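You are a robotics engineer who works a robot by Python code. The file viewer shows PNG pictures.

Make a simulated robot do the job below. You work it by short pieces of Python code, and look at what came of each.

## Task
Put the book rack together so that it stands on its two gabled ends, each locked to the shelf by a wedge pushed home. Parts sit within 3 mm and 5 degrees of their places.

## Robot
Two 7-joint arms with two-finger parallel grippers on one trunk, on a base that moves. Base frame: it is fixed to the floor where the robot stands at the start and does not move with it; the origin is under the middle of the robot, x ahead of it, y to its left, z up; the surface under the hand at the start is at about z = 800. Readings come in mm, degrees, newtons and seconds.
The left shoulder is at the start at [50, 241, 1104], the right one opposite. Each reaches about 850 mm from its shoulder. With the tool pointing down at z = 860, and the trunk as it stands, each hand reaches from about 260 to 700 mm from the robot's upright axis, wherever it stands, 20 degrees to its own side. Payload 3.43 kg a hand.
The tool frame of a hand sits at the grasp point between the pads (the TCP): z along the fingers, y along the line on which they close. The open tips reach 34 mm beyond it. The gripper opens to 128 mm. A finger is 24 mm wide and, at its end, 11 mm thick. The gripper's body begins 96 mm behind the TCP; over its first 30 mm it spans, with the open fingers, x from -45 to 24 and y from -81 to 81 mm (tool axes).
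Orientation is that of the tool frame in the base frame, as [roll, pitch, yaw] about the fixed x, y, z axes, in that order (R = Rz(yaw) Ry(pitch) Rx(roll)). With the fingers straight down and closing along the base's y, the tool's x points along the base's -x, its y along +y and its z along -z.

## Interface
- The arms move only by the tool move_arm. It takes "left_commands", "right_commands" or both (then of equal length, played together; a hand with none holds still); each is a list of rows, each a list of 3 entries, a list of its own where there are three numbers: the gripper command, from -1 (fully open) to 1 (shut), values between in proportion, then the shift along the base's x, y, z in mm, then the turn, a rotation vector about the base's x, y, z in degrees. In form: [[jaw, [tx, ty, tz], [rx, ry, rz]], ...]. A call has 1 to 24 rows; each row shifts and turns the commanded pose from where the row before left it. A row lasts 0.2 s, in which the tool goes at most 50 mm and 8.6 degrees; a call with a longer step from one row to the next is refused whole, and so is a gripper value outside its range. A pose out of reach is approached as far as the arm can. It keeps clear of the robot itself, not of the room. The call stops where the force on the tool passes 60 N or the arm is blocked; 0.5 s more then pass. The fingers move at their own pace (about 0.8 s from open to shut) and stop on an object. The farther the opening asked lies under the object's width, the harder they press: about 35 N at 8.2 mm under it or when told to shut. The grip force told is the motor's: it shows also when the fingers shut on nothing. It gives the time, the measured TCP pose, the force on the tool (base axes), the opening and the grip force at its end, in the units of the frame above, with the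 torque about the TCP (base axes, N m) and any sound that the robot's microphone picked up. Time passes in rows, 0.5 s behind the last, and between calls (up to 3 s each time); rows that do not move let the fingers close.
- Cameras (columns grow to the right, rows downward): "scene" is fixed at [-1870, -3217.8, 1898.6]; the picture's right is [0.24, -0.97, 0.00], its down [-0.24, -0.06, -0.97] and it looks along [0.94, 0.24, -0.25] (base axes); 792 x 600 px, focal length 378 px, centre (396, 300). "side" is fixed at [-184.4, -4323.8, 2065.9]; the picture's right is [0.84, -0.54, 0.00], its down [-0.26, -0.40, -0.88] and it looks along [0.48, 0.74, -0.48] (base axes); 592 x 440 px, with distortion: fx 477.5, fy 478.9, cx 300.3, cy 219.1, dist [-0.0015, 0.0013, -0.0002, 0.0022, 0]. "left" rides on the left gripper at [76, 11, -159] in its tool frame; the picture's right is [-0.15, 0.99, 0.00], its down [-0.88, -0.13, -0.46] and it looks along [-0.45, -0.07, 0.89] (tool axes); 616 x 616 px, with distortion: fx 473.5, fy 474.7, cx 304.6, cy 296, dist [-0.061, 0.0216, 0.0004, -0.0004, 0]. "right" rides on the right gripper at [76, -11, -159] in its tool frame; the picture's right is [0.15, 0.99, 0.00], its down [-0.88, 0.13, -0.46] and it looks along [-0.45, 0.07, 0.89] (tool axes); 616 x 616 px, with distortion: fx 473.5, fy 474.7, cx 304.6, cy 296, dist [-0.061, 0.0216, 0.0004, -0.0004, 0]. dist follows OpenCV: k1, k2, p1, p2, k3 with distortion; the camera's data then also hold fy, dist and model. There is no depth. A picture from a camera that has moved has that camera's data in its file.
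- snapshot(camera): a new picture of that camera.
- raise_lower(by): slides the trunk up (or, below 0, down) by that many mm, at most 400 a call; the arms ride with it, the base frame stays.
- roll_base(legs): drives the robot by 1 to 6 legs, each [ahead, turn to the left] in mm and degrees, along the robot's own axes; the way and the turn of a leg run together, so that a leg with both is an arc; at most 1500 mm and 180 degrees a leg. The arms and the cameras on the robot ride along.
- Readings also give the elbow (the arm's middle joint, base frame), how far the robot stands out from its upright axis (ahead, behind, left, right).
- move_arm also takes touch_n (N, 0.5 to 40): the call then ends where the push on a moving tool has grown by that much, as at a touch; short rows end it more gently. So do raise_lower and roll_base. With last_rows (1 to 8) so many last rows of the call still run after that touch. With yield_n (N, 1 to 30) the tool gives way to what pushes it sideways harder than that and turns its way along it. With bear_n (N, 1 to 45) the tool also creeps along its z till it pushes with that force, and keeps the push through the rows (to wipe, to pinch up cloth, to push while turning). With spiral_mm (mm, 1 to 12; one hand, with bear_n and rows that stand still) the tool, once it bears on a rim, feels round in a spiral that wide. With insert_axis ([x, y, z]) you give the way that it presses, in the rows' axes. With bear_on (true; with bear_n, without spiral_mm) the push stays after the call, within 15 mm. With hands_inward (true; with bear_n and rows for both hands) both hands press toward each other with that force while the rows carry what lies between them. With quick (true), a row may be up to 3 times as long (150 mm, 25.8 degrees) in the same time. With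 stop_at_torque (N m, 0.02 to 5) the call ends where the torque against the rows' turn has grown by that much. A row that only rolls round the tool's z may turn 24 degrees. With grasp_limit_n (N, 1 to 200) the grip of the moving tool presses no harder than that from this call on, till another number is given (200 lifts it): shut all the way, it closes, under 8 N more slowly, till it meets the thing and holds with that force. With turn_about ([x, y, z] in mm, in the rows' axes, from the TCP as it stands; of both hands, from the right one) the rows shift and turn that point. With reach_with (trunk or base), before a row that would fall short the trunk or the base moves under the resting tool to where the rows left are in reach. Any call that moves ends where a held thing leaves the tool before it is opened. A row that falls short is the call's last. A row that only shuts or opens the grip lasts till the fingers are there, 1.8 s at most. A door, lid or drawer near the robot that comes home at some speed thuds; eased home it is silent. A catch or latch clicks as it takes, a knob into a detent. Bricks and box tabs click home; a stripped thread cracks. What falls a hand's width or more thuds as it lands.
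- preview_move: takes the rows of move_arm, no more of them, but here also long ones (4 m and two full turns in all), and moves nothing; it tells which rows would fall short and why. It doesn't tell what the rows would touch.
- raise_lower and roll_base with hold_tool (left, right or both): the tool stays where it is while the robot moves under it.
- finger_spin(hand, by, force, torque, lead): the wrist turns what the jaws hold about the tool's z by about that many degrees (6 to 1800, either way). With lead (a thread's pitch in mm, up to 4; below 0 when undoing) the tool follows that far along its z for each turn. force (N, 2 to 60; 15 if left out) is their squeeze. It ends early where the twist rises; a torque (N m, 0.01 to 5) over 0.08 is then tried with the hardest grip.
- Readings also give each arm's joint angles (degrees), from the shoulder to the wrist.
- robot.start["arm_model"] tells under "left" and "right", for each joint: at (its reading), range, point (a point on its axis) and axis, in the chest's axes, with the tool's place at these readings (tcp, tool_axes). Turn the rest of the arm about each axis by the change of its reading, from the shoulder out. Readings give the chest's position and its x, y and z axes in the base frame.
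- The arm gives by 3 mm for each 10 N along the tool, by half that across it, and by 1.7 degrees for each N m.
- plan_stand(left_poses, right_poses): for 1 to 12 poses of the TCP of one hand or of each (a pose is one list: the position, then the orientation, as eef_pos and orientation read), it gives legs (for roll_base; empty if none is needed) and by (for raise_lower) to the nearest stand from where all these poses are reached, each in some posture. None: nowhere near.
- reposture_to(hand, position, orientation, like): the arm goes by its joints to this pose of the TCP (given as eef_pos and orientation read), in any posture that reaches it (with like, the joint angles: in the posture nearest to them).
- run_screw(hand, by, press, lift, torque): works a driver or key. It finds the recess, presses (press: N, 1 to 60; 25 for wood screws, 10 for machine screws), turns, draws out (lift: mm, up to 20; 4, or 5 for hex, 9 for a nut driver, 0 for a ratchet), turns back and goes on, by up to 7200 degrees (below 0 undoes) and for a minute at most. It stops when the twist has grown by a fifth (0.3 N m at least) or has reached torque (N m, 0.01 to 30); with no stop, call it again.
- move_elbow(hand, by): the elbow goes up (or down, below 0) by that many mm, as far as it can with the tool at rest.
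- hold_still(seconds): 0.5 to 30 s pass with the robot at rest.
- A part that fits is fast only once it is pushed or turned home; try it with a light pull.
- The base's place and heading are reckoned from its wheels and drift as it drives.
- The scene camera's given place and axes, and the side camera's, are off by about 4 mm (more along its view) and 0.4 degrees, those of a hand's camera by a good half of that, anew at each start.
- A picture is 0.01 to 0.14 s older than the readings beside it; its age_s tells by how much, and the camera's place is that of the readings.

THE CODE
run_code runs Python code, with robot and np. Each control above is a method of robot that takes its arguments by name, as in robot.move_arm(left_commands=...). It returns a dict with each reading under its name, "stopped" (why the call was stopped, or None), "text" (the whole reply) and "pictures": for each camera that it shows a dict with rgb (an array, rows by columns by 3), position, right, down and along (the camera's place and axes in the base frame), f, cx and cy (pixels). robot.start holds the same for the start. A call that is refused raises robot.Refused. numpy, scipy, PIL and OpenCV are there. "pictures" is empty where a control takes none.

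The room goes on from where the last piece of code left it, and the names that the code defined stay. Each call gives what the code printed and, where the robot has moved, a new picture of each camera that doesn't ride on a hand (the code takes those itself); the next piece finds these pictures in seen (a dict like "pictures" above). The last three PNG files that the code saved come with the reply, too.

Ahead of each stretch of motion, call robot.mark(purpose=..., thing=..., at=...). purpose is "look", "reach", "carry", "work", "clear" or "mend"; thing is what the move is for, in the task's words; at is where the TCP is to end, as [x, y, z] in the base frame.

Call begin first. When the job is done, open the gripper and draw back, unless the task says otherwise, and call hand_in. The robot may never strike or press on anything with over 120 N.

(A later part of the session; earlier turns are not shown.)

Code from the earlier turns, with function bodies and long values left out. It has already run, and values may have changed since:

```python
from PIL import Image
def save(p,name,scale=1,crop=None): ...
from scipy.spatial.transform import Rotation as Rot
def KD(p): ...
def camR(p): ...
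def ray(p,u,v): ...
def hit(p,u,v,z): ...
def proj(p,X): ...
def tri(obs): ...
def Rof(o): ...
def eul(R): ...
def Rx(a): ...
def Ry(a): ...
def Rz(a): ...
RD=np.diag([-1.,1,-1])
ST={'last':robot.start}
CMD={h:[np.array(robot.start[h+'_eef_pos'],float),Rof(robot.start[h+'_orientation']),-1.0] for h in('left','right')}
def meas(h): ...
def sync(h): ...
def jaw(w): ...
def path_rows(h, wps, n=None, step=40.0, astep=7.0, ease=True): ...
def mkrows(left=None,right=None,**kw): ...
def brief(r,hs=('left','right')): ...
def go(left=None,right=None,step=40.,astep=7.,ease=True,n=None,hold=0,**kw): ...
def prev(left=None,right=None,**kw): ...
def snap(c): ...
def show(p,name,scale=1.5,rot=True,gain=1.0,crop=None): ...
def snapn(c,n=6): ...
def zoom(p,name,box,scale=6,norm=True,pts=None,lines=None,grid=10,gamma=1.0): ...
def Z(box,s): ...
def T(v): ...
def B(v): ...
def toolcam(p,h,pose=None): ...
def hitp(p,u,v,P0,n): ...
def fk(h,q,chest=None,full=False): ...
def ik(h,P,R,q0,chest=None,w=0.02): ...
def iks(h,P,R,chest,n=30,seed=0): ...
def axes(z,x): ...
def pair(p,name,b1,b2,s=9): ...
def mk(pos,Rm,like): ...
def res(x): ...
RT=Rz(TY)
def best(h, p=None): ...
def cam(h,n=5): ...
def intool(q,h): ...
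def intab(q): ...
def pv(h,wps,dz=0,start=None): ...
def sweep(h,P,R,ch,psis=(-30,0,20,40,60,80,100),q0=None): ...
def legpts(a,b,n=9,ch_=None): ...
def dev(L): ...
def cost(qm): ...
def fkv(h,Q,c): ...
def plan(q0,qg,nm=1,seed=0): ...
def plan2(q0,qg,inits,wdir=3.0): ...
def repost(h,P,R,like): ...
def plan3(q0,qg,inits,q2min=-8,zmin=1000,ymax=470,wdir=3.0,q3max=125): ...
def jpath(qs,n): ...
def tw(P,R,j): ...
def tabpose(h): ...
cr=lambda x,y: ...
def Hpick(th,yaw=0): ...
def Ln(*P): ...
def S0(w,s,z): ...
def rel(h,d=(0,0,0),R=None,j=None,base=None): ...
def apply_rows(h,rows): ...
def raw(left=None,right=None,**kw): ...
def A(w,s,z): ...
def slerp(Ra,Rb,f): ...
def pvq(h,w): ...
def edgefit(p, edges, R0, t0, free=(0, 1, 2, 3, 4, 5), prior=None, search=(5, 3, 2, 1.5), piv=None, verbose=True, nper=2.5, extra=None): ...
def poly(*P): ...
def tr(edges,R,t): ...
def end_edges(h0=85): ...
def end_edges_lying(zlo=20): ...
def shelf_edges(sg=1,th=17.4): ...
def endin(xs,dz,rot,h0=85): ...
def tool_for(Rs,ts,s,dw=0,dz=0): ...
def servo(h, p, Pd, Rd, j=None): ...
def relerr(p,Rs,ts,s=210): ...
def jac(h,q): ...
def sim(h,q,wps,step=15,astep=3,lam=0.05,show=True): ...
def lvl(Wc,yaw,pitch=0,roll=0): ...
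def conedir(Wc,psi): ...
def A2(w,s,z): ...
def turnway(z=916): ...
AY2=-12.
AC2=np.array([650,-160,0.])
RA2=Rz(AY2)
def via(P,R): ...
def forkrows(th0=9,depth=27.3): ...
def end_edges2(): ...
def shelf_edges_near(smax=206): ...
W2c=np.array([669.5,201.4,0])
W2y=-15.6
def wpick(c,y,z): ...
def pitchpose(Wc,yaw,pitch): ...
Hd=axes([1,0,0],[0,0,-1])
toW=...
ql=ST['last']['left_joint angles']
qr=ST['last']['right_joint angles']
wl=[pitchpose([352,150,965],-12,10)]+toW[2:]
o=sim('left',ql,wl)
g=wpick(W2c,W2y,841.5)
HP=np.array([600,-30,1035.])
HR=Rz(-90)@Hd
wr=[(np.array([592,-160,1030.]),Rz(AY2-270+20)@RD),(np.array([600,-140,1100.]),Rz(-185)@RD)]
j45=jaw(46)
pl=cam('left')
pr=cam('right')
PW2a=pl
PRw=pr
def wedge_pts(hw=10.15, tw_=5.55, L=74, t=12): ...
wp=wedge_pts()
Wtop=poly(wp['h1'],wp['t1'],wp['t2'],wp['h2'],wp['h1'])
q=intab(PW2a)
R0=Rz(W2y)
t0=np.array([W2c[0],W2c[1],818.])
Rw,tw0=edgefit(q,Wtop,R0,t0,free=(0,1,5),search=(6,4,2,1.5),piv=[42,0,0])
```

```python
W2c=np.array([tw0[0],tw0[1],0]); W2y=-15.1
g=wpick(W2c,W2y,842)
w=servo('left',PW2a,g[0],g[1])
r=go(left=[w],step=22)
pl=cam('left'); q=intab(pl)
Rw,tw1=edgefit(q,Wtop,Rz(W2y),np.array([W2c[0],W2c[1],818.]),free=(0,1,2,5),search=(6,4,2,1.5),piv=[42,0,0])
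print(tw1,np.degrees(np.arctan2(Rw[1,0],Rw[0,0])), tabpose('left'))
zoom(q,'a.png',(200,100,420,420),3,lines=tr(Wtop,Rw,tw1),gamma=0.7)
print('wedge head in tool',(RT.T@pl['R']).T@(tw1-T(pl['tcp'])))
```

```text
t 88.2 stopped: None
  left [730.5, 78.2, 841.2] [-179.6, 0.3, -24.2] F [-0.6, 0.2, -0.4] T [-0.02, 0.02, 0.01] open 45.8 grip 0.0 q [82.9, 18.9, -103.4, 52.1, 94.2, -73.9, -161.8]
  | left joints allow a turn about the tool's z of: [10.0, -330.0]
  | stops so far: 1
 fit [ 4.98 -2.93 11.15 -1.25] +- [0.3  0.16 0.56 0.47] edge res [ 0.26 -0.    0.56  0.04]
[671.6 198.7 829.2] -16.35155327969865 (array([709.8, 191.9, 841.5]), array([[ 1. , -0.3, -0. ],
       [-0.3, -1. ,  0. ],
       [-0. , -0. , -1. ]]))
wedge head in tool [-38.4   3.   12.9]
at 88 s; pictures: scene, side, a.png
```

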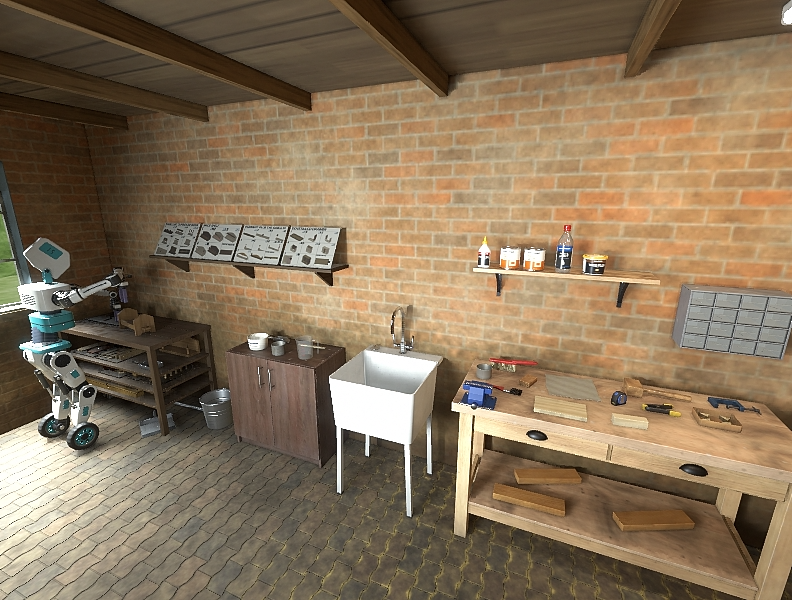

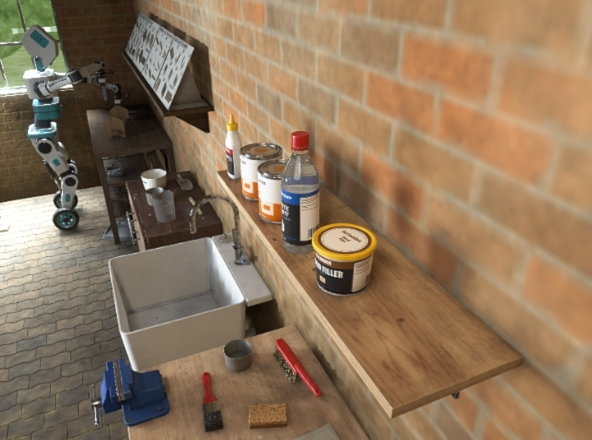

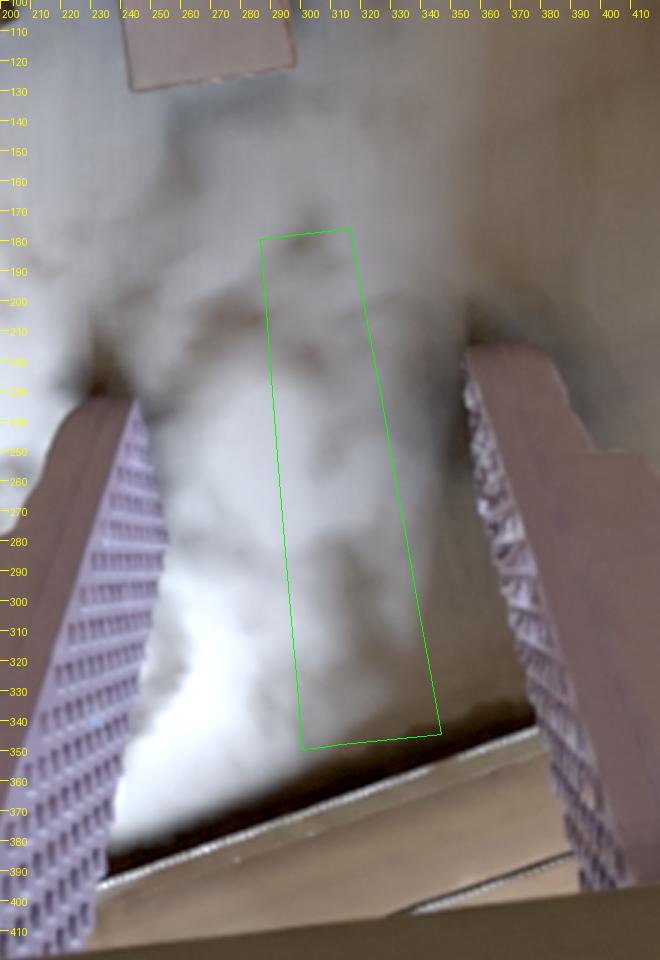

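```python
PW2b=pl
zoom(pl,'a.png',(0,0,616,450),1.8,gamma=0.7,grid=50)
zoom(PW2a,'b.png',(0,0,616,450),1.8,gamma=0.7,grid=50)
q=intab(PW2b); qa=intab(PW2a)
for u,v in[(243,130),(298,122)]: print(hit(q,u,v,818))
for u,v in[(294,281),(329,276),(280,153),(301,150)]: print(hit(qa,u,v,818))
print(q['position'],qa['position'])
```

```text
[765.5 191.8 818. ]
[759.8 171.9 818. ]
[670.3 212.  818. ]
[664.8 192.  818. ]
[740.3 187.9 818. ]
[737.2 177.3 818. ]
[ 780.   159.8 1001.3] [ 777.2  158.8 1070.6]
at 88 s; pictures: a.png, b.png
```

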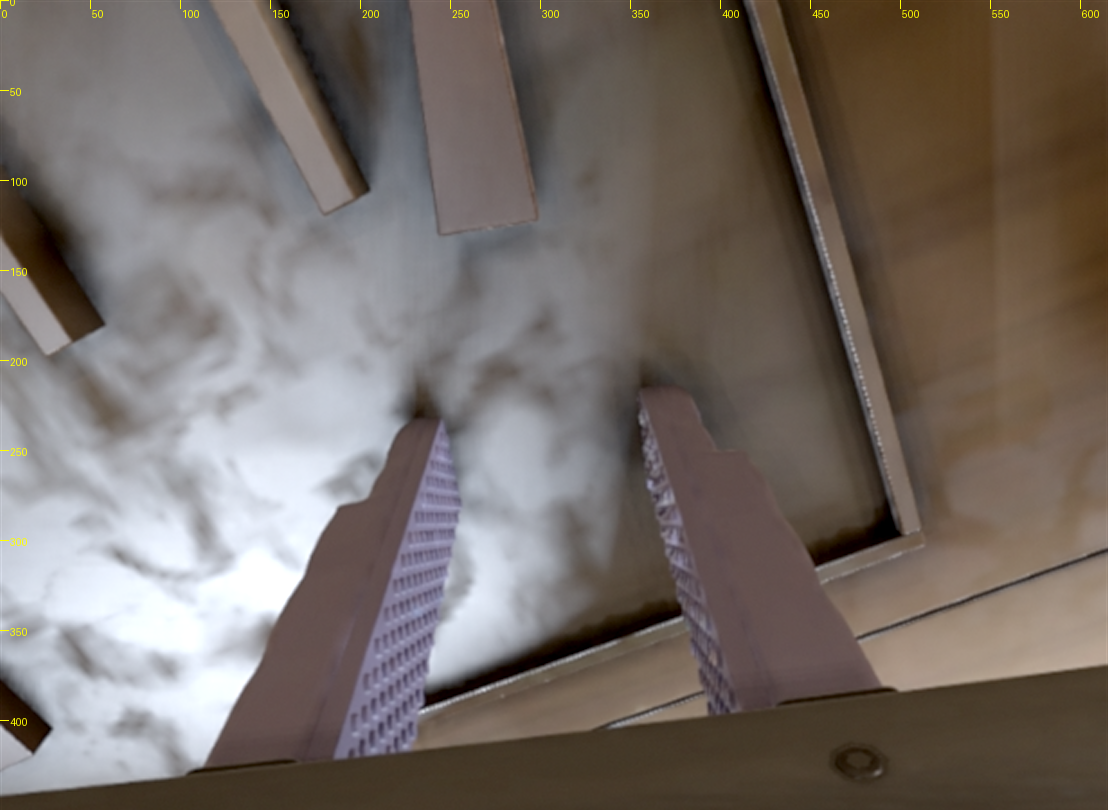

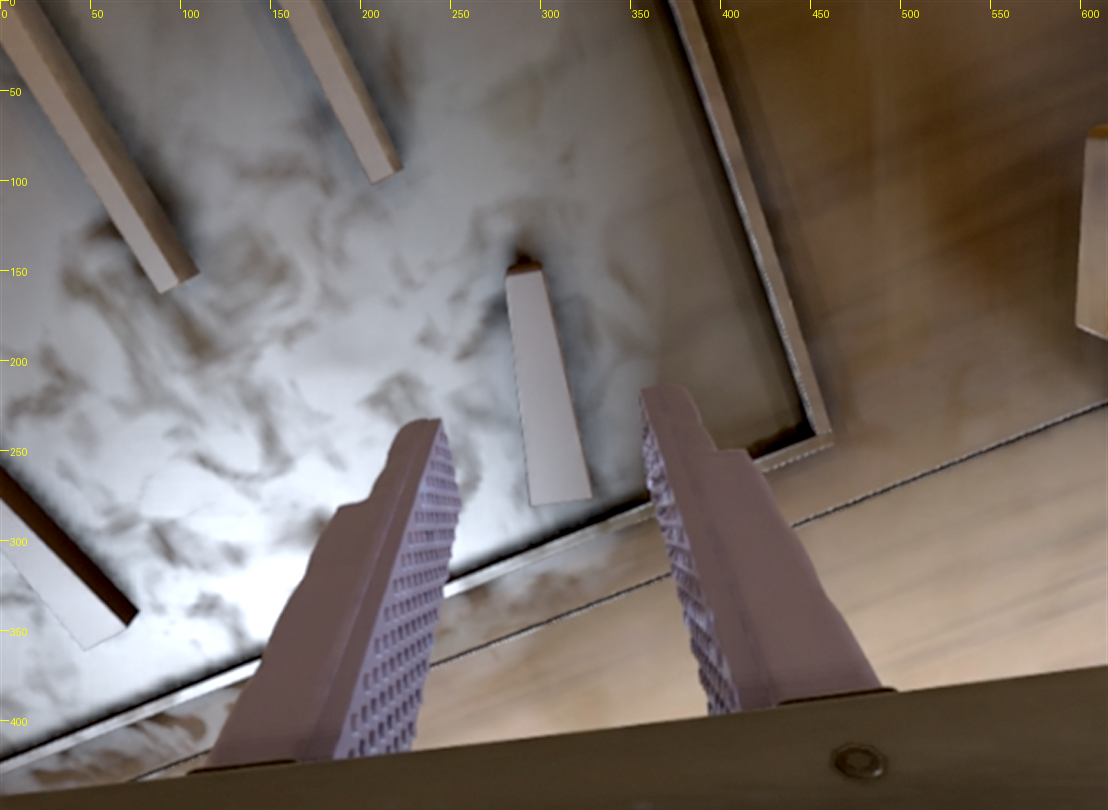

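```python
pl=cam('left'); q=intab(pl)
print('diff',np.abs(np.asarray(pl['rgb']).astype(float)-np.asarray(PW2b['rgb']).astype(float))[0:150,200:320].mean())
Wn=poly([45,10.15-45*0.062,0],wp['h1'],wp['h2'],[45,-10.15+45*0.062,0])
Rw,tw1=edgefit(q,Wn,Rz(-14),np.array([762.6,181.9,818.]),free=(0,1,5),search=(8,5,3,2,1.5),piv=[0,0,0],prior=[5,5,5,3,3,6])
yw=np.degrees(np.arctan2(Rw[1,0],Rw[0,0])); print(tw1,yw)
zoom(q,'a.png',(100,0,460,200),3,lines=tr(Wtop,Rw,tw1),gamma=0.7)
for u,v in[(180,118),(197,110),(118,0),(137,0)]: print('batten',hit(q,u,v,822))
for u,v in[(415,0),(430,0),(500,295)]: print('rim',hit(q,u,v,810))
gn=wpick(np.array([tw1[0],tw1[1],0]),yw,842); print(gn[0])
print(pvq('left',[(np.array([720,190,862.]),gn[1]),(gn[0]+[-10,0,20],gn[1]),gn]))
sim('left',ST['last']['left_joint angles'],[(np.array([720,190,862.]),gn[1]),(gn[0]+[-10,0,20],gn[1]),gn])
print(ST['last']['text'])
```

```text
diff 3.7568037037037034
 fit [ 0.09 -0.86 -1.06] +- [0.12 0.15 0.36] edge res [-1.    0.15 -0.98]
[762.5 181.  818. ] -15.059187129466949
batten [778.8 210.  822. ]
batten [778.7 203.  822. ]
batten [819.7 210.1 822. ]
batten [817.1 204.3 822. ]
rim [780.2 118.1 810. ]
rim [778.1 113.3 810. ]
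rim [653.4 117.9 810. ]
[803.  170.1 842. ]
left hand would fall short: row 2, 3 (row 2: joint 7 at its end (1 is at the shoulder); short by 46.0 mm and 0.0 degrees; no clear posture reaches the
    [  85.   18. -102.   50.   95.  -76. -163.] elbow [ 462.  326. 1170.]
    [  81.   -2. -100.   11.   98.  -79. -182.] elbow [ 467.  221. 1151.]
    [  83.   23. -103.   62.   93.  -74. -156.] elbow [ 453.  353. 1165.]
t: 88.2
left_eef_pos: [730.5, 78.2, 841.2]
left_orientation: [-179.6, 0.3, -24.2]
left_force: [-0.6, 0.2, -0.4]
left_wrist_torque: [-0.02, 0.02, 0.01]
left_opening: 45.8
left_finger_force: 0.0
left_joint angles: [82.9, 18.9, -103.4, 52.1, 94.2, -73.9, -161.8]
left_elbow: [505.1, 256.8, 1160.4]
right_eef_pos: [568.6, -232.2, 1098.3]
right_orientation: [179.9, -0.1, -13.9]
right_force: [0.2, -1.0, 0.1]
right_wrist_torque: [0.02, -0.02, -0.02]
right_opening: 39.7
right_finger_force: 0.1
right_joint angles: [113.6, 31.4, -99.6, 88.3, -70.2, 93.7, 60.8]
right_elbow: [352.8, -438.7, 1308.8]
left joints allow a turn about the tool's z of: [10.0, -330.0]
trunk travel left (down, up): [-377.0, 24.0]
robot x, y, heading: [112.1, -10.3, -8.9]
stands out: [694.0, 280.0, 392.0, 452.0]
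chest position: [113.1, -8.5, 1203.2]
chest axes: [[0.9877, -0.1562, 0.0], [0.1562, 0.9877, 0.0], [0.0, 0.0, 1.0]]
stops so far: 1
at 88 s; pictures: scene, side, a.png
```

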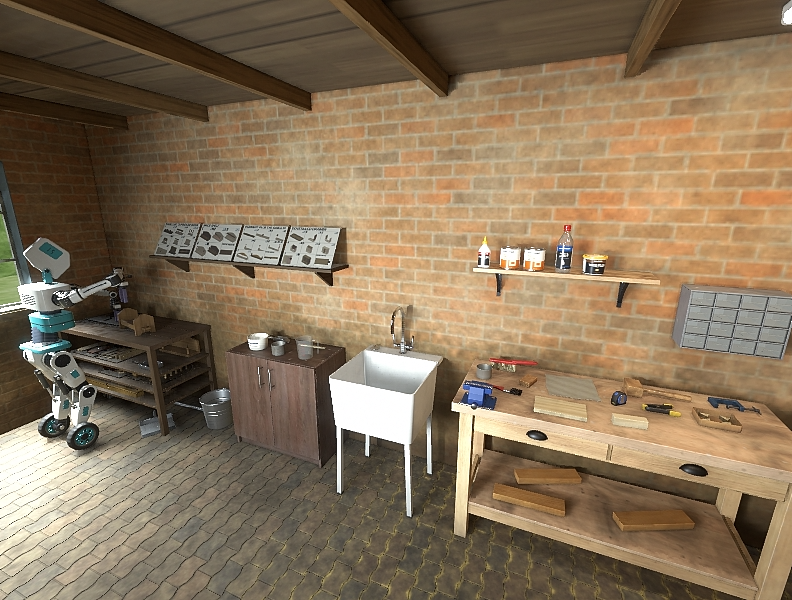

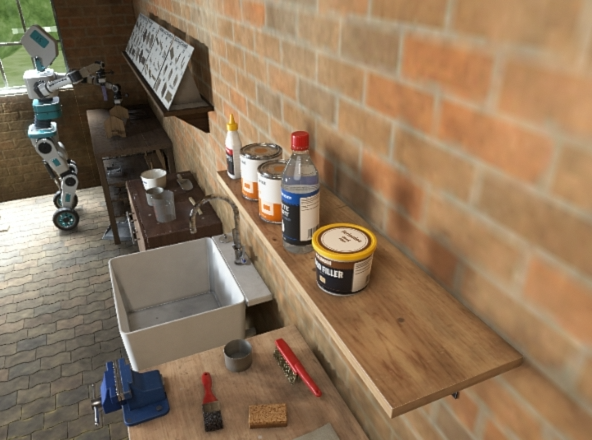

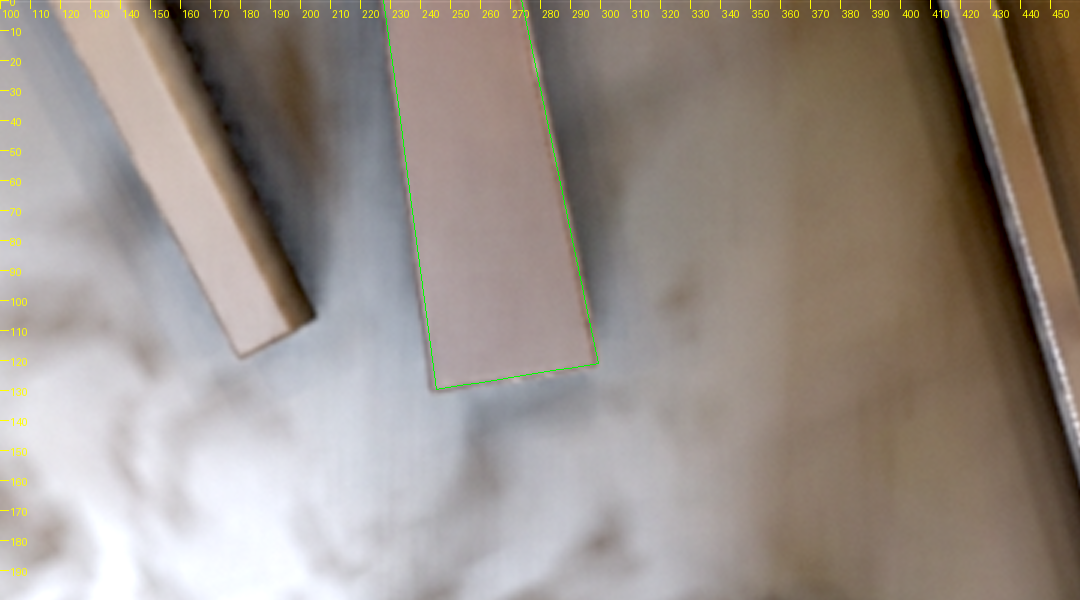

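```python
def wpick2(c,y,tilt,zc,d=30):
    R=Rz(y)@Ry(-tilt)@Rz(180)@RD
    corner=np.array([c[0],c[1],0])+Rz(y)@[d,0,zc]
    return (corner+12*R[:,0]-34*R[:,2],R)
W2c=np.array([tw1[0],tw1[1],0]); W2y=-15.06
ql=ST['last']['left_joint angles']
for tilt in (14,17,20,24):
    g=wpick2(W2c,W2y,tilt,807.8); a=wpick2(W2c,W2y,tilt,830)
    m=(np.array([735,186,868.]),wpick2(W2c,W2y,tilt*0.5,830)[1])
    print(tilt,g[0],g[1][:,2],pvq('left',[m,a,g]))
    o=sim('left',ql,[m,a,g])
    HR=Rz(-90)@Ry(tilt)@Hd
    print('   present');o2=sim('left',o[-1],[(g[0]+[-25,0,50],g[1]),(np.array([700,120,1010.]),slerp(g[1],HR,0.45)),(HP,HR)])
```

```text
14 [794.8 172.4 843.7] [ 0.2 -0.1 -1. ] every row is in reach
    [  85.   21. -103.   56.   92.  -69. -159.] elbow [ 457.  344. 1174.]
    [  83.   12. -100.   37.   92.  -63. -169.] elbow [ 467.  295. 1160.]
    [  80.   10. -100.   34.   92.  -62. -170.] elbow [ 466.  287. 1147.]
   present
    [  87.   20. -102.   54.   90.  -65. -159.] elbow [ 460.  336. 1183.]
    [  89.   21.  -86.   43.  121.  -90. -131.] elbow [ 459.  340. 1199.]
    [ 68.  38. -79.  92. 143. -39. -76.] elbow [ 402.  425. 1110.]
17 [792.9 172.8 843.8] [ 0.3 -0.1 -1. ] every row is in reach
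    [  86.   22. -103.   59.   91.  -68. -158.] elbow [ 455.  351. 1175.]
    [  83.   16. -101.   46.   89.  -60. -164.] elbow [ 463.  317. 1162.]
    [  81.   15. -101.   43.   89.  -58. -165.] elbow [ 462.  310. 1150.]
   present
    [  87.   23. -102.   60.   87.  -62. -155.] elbow [ 455.  351. 1184.]
    [  90.   23.  -87.   49.  119.  -86. -128.] elbow [ 455.  353. 1202.]
    [ 71.  38. -81.  92. 141. -39. -72.] elbow [ 406.  425. 1123.]
20 [791.1 173.3 843.9] [ 0.3 -0.1 -0.9] every row is in reach
    [  86.   24. -103.   61.   90.  -66. -156.] elbow [ 453.  357. 1176.]
    [  83.   19. -102.   52.   86.  -56. -159.] elbow [ 459.  335. 1164.]
    [  81.   18. -102.   50.   86.  -54. -160.] elbow [ 458.  329. 1152.]
   present
    [  87.   25. -103.   65.   84.  -58. -152.] elbow [ 451.  365. 1185.]
    [  91.   25.  -88.   55.  118.  -83. -125.] elbow [ 451.  364. 1206.]
    [ 74.  38. -84.  93. 138. -39. -68.] elbow [ 410.  424. 1134.]
24 [788.7 174.  843.7] [ 0.4 -0.1 -0.9] every row is in reach
    [  86.   25. -103.   64.   88.  -64. -154.] elbow [ 450.  365. 1177.]
    [  84.   23. -103.   59.   82.  -52. -153.] elbow [ 453.  354. 1165.]
    [  81.   22. -103.   57.   81.  -49. -154.] elbow [ 453.  349. 1153.]
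   present
    [  88.   28. -104.   71.   79.  -54. -147.] elbow [ 444.  380. 1186.]
    [  91.   28.  -89.   61.  115.  -79. -121.] elbow [ 446.  376. 1210.]
    [ 78.  37. -86.  93. 134. -39. -62.] elbow [ 415.  422. 1148.]
at 88 s; pictures: scene, side
```

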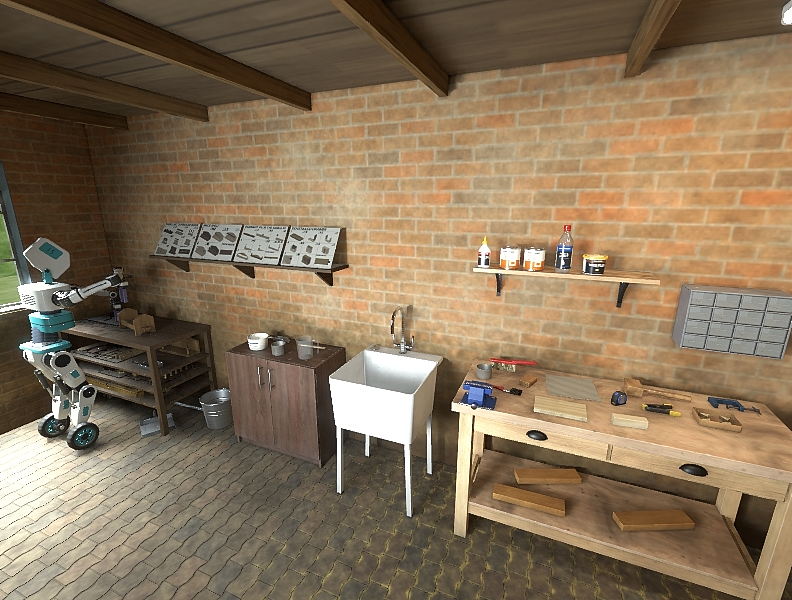

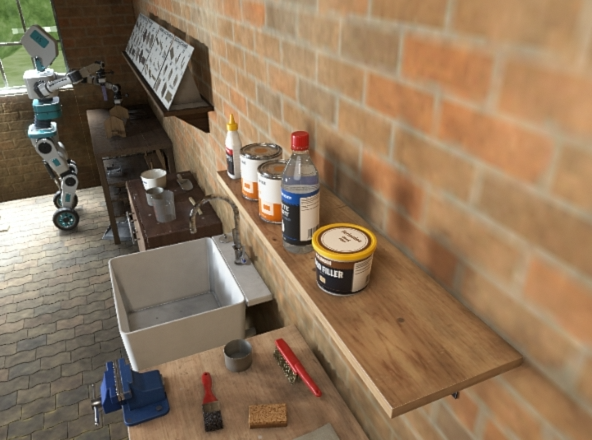

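```python
tilt=17
g=wpick2(W2c,W2y,tilt,807.8); a=wpick2(W2c,W2y,tilt,830)
m=(np.array([730,187,866.]),wpick2(W2c,W2y,tilt*0.4,830)[1])
robot.mark(purpose='reach',thing='first wedge, which has shifted on the tray',at=[float(x) for x in B(g[0])])
w1=servo('left',pl,m[0],m[1],jaw(38)); w2=servo('left',pl,a[0],a[1],jaw(29))
r=go(left=[w1,w2],step=22,astep=4)
pl=cam('left'); q=intab(pl); PW2c=pl
Rw,tw2=edgefit(q,Wtop,Rz(W2y),np.array([W2c[0],W2c[1],818.]),free=(0,1,5),search=(6,4,2,1.5),piv=[30,0,0])
print(tw2,np.degrees(np.arctan2(Rw[1,0],Rw[0,0])), tabpose('left'))
zoom(q,'a.png',(130,80,450,400),3,lines=tr(Wtop,Rw,tw2),gamma=0.7)
```

```text
t 90.5 stopped: None
  left [810.4, 48.9, 866.1] [179.7, -17.3, -24.1] F [-0.5, -0.1, 0.1] T [0.01, -0.01, -0.01] open 29.5 grip 0.0 q [81.7, 16.3, -99.5, 45.1, 88.1, -59.2, -164.2]
  | left joints allow a turn about the tool's z of: [0.0, -330.0]
  | stops so far: 1
 fit [-1.33  0.07 -0.29] +- [0.09 0.08 0.24] edge res [ 0.49 -0.06  0.47 -0.22]
[761.3 181.6 818. ] -15.349220576554615 (array([792.8, 174.9, 865.9]), array([[ 0.9, -0.3,  0.3],
       [-0.2, -1. , -0.1],
       [ 0.3,  0. , -1. ]]))
at 90 s; pictures: scene, side, a.png
```

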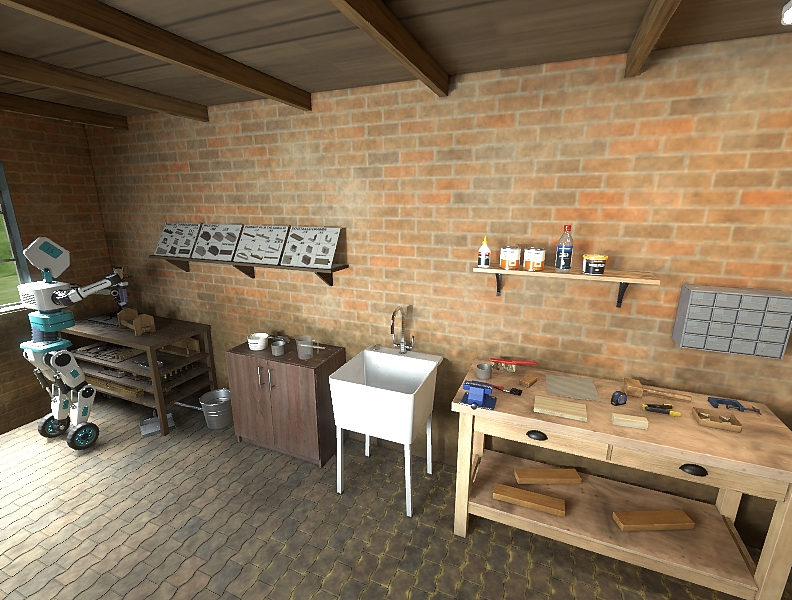

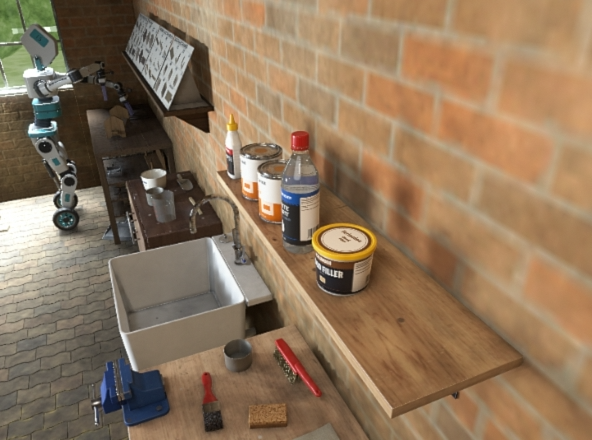

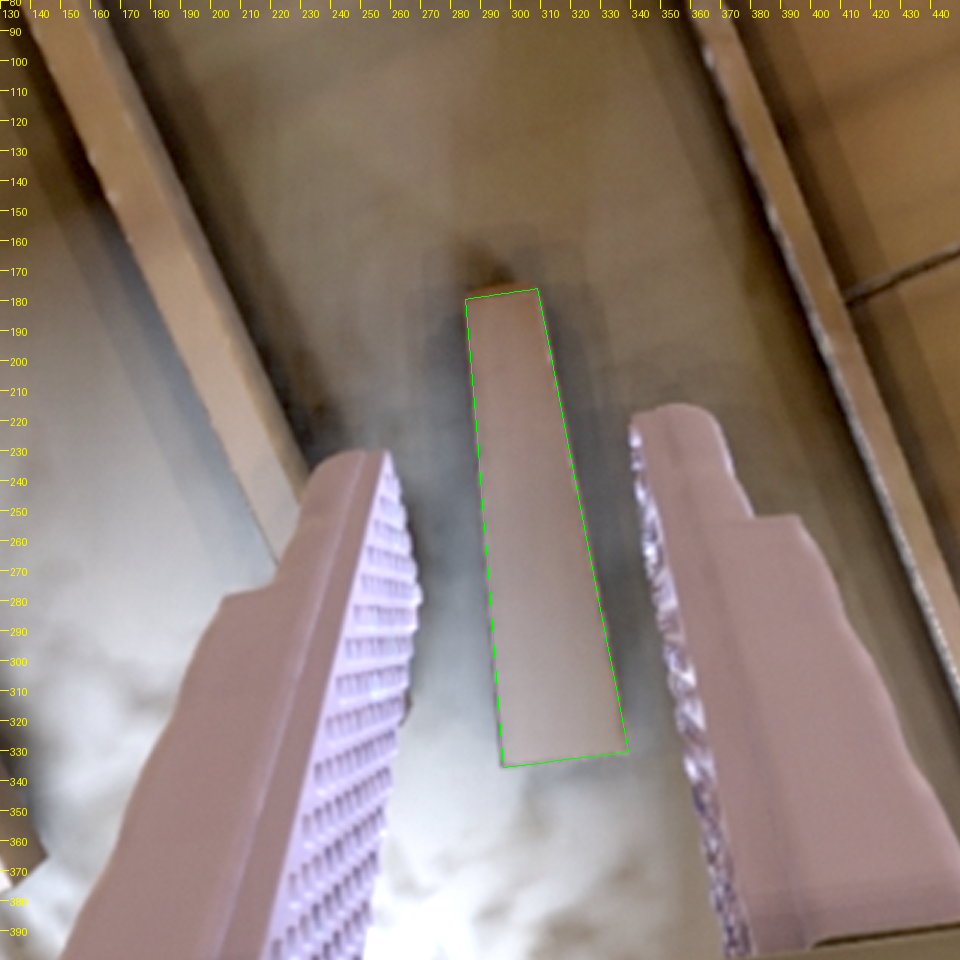

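```python
W2c=np.array([tw2[0],tw2[1],0]); W2y=-15.3
g=wpick2(W2c,W2y,tilt,807.8)
r=go(left=[servo('left',PW2c,g[0],g[1])],n=4,touch_n=6)
pl=cam('left',3); q=intab(pl)
Rw,tw3=edgefit(q,Wtop,Rz(W2y),np.array([W2c[0],W2c[1],818.]),free=(0,1,5),search=(6,4,2,1.5),piv=[30,0,0])
print(tw3,np.degrees(np.arctan2(Rw[1,0],Rw[0,0])), tabpose('left'))
zoom(q,'a.png',(130,80,450,400),3,lines=tr(Wtop,Rw,tw3),gamma=0.7)
if not r['stopped'] and np.linalg.norm(tw3[:2]-W2c[:2])<4:
    r=raw(left=[[1,[0,0,0],[0,0,0]]])
    pl=cam('left'); PW2d=pl
    zoom(pl,'b.png',(130,80,450,400),3,gamma=0.7)
```

```text
t 92.0 stopped: None
  left [809.5, 47.6, 842.9] [-179.8, -17.0, -24.3] F [-0.4, 0.6, 0.7] T [0.02, -0.02, -0.03] open 29.5 grip 0.1 q [79.3, 14.8, -99.4, 42.4, 87.3, -57.7, -165.0]
  | left joints allow a turn about the tool's z of: [0.0, -330.0]
  | stops so far: 1
 fit [1.46 0.08 0.51] +- [0.11 0.08 0.24] edge res [-0.03  0.33  0.35  1.01]
[762.6 181.  818. ] -14.794644054149373 (array([791.6, 173.8, 843. ]), array([[ 0.9, -0.3,  0.3],
       [-0.3, -1. , -0.1],
       [ 0.3, -0. , -1. ]]))
t 92.7 stopped: None
  left [809.5, 47.6, 842.8] [-179.8, -17.0, -24.3] F [0.2, 0.3, -0.4] T [0.03, 0.0, -0.02] open 15.7 grip 35.4 q [79.3, 14.8, -99.4, 42.5, 87.3, -57.7, -165.0]
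  | left joints allow a turn about the tool's z of: [0.0, -330.0]
  | stops so far: 1
at 93 s; pictures: scene, side, a.png, b.png
```

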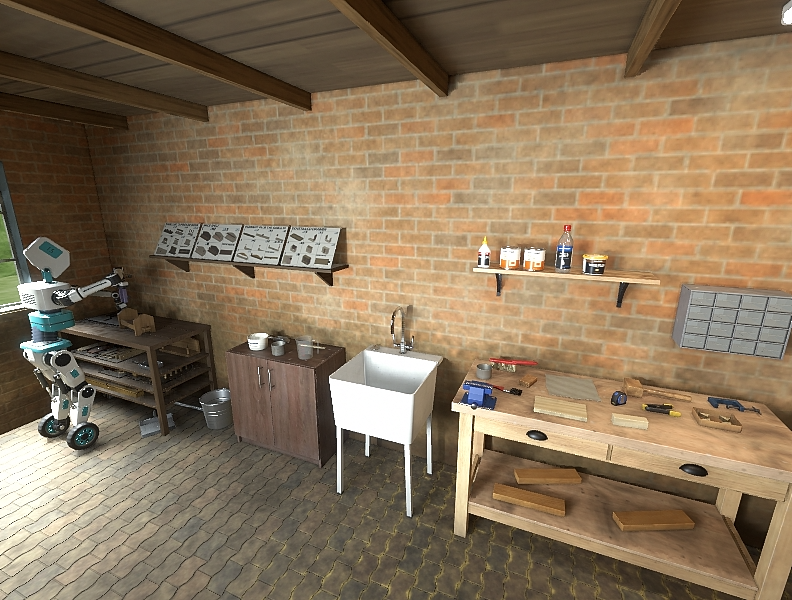

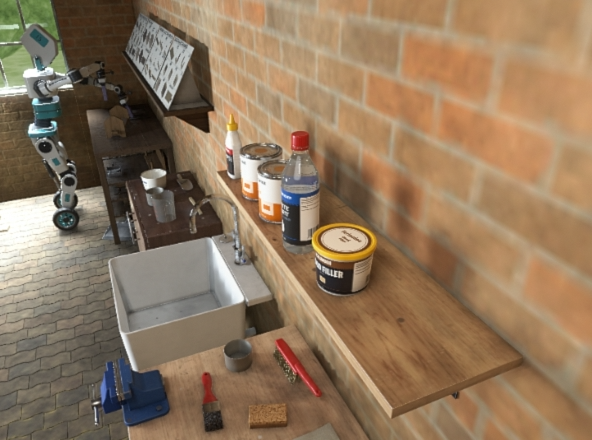

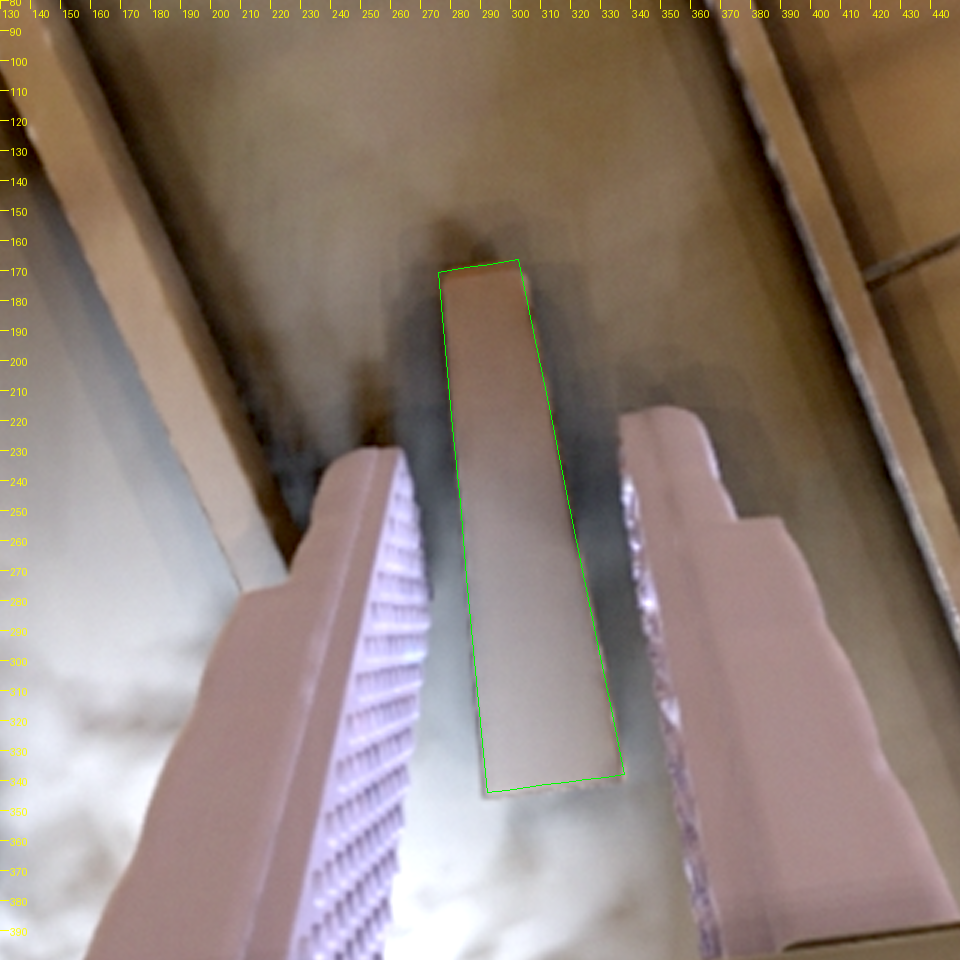

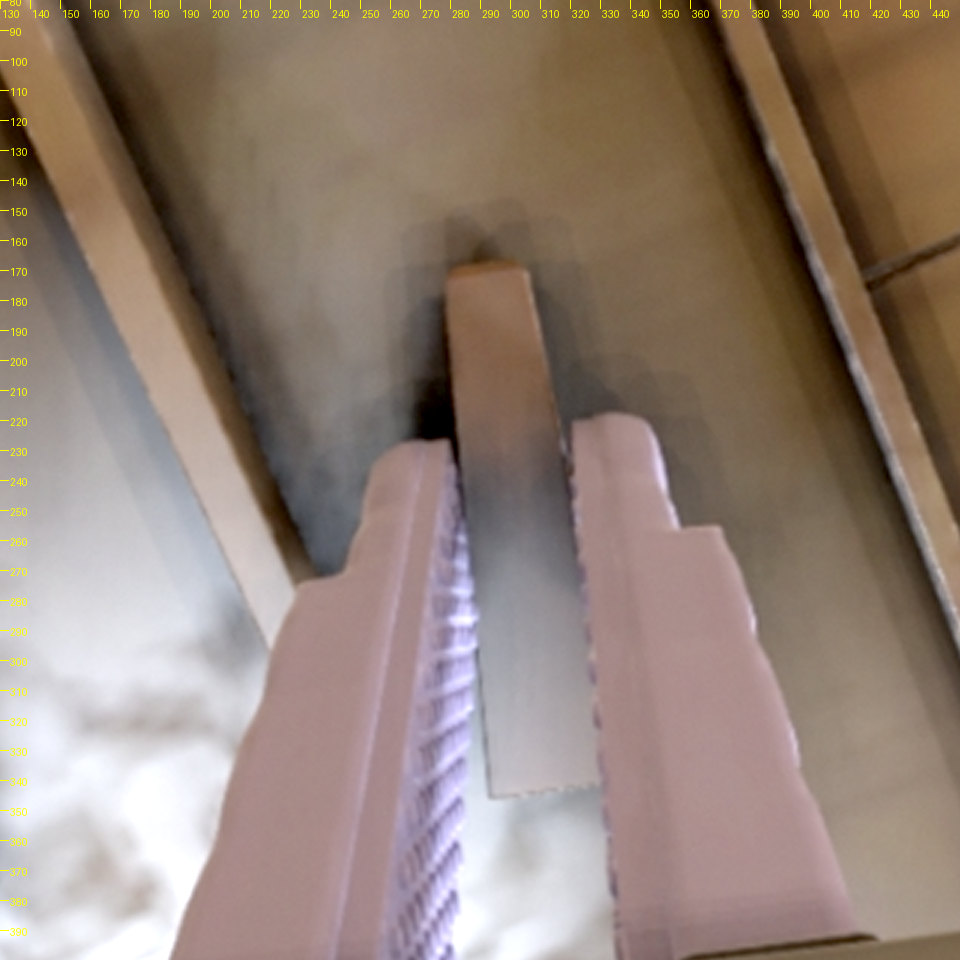

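```python
HY=-95
HR=Rz(HY)@Ry(tilt)@Hd; HP=np.array([595,-35,1015.])
P0,R0=tabpose('left')
wl=[(P0+[-8,0,35],R0),(np.array([745,165,935.]),slerp(R0,HR,0.08)),(np.array([660,110,1015.]),slerp(R0,HR,0.5)),(HP,HR)]
# wedge head in the left tool
hl=(RT.T@PW2d['R']).T@(np.array([762.6,181,812.])-T(PW2d['tcp'])); print('head in tool',hl)
head=HP+HR@hl; print('head',head)
RR=Rz(HY-90)@RD
wr=[(np.array([head[0],head[1],1103.])+4.5*RR[:,0],RR)]
print(pvq('left',wl),pvq('right',wr))
o=sim('left',ST['last']['left_joint angles'],wl); o=sim('right',ST['last']['right_joint angles'],wr)
robot.mark(purpose='carry',thing='first wedge, head up to the right hand',at=[float(x) for x in B(HP)])
Pr0=(CMD['right'][0].copy(),CMD['right'][1].copy(),CMD['right'][2])
lrows=path_rows('left',[tw(P,R,1) for P,R in wl],step=35,astep=6.5); n=len(lrows); print(n)
```

```text
head in tool [-38.   -0.6  20.8]
head [ 591.7  -65.9 1045.2]
every row is in reach every row is in reach
    [  84.   19. -100.   52.   87.  -61. -160.] elbow [ 460.  333. 1168.]
    [  90.   24.  -97.   62.   92.  -71. -151.] elbow [ 453.  360. 1198.]
    [  88.   29.  -85.   62.  121.  -85. -119.] elbow [ 443.  382. 1196.]
    [ 68.  35. -80.  87. 142. -45. -78.] elbow [ 411.  410. 1108.]
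    [113.  20. -98.  83. -68.  93.  67.] elbow [ 437. -321. 1317.]
22
at 93 s; pictures: scene, side
```

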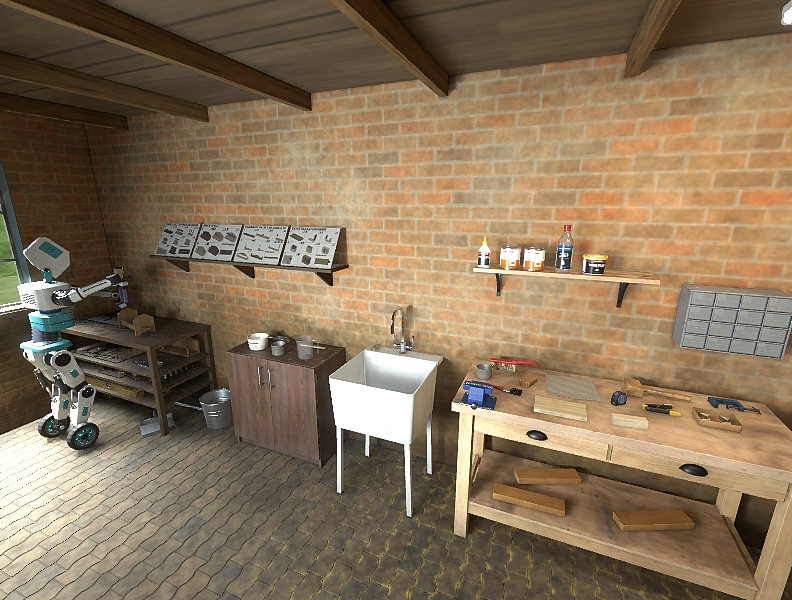

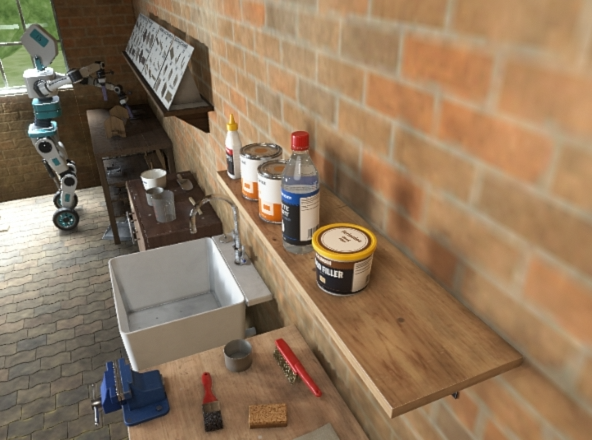

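```python
tipl=hl+74*np.array([np.cos(np.radians(tilt)),0,np.sin(np.radians(tilt))])
P,R=CMD['left'][0].copy(),CMD['left'][1].copy(); mn=1e9
def gable_clear(X):
    v=RA2.T@(X-AC2); top=976-abs(v[0])*41/75
    dw=max(abs(v[0])-75,0); ds=max(abs(abs(v[1])-159)-9,0); dz=max(v[2]-max(top,935),0)
    return np.sqrt(dw**2+ds**2+dz**2)
for row in lrows:
    P=P+row[1]; R=Rot.from_rotvec(np.radians(row[2])).as_matrix()@R
    pts=[tipl,[76,11,-159],[24,81,-96],[24,-81,-96],[12,20,34],[12,-20,34]]
    c=[gable_clear(T(P+R@np.array(x,float))) for x in pts]; mn=min(mn,min(c))
print('min clearance',mn)
if mn>20:
    r=go(left=[tw(P,R,1) for P,R in wl],right=[tw(P,R,jaw(32)) for P,R in wr],step=35,astep=6.5)
    pl=cam('left'); pr=cam('right'); H1l,H1r=pl,pr
    zoom(pl,'a.png',(130,80,480,420),2.6,gamma=0.7); zoom(pr,'b.png',(130,80,480,420),2.6,gamma=0.7)
```

```text
min clearance 19.96249734650246
at 93 s; pictures: none, as the robot has not moved
```

```python
r=go(left=[tw(P,R,1) for P,R in wl],right=[tw(P,R,jaw(32)) for P,R in wr],step=35,astep=6.5)
pl=cam('left'); pr=cam('right'); H1l,H1r=pl,pr
zoom(pl,'a.png',(130,80,480,420),2.6,gamma=0.7); zoom(pr,'b.png',(130,80,480,420),2.6,gamma=0.7)
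print(tabpose('left'),tabpose('right'))
```

```text
t 97.6 stopped: None
  left [580.8, -126.8, 1014.1] [179.2, 73.1, 75.2] F [0.1, 0.6, -0.2] T [-0.03, -0.01, 0.0] open 15.8 grip 34.9 q [67.1, 34.6, -79.0, 86.3, 141.2, -45.6, -78.4]
  right [577.7, -158.4, 1101.4] [179.9, -0.4, -13.8] F [-0.4, 1.0, -0.1] T [-0.05, 0.0, -0.03] open 32.9 grip 0.0 q [112.9, 20.2, -99.0, 83.5, -68.9, 91.7, 66.8]
  | left joints allow a turn about the tool's z of: [110.0, -260.0]
  | right joints allow a turn about the tool's z of: [110.0, -240.0]
  | stops so far: 1
(array([ 594.1,  -34.2, 1014.7]), array([[ 0. ,  1. , -0.1],
       [ 0.3, -0.1, -1. ],
       [-1. ,  0. , -0.3]])) (array([ 595.8,  -66.1, 1101.7]), array([[ 1. , -0.1,  0. ],
       [-0.1, -1. , -0. ],
       [ 0. ,  0. , -1. ]]))
at 98 s; pictures: scene, side, a.png, b.png
```

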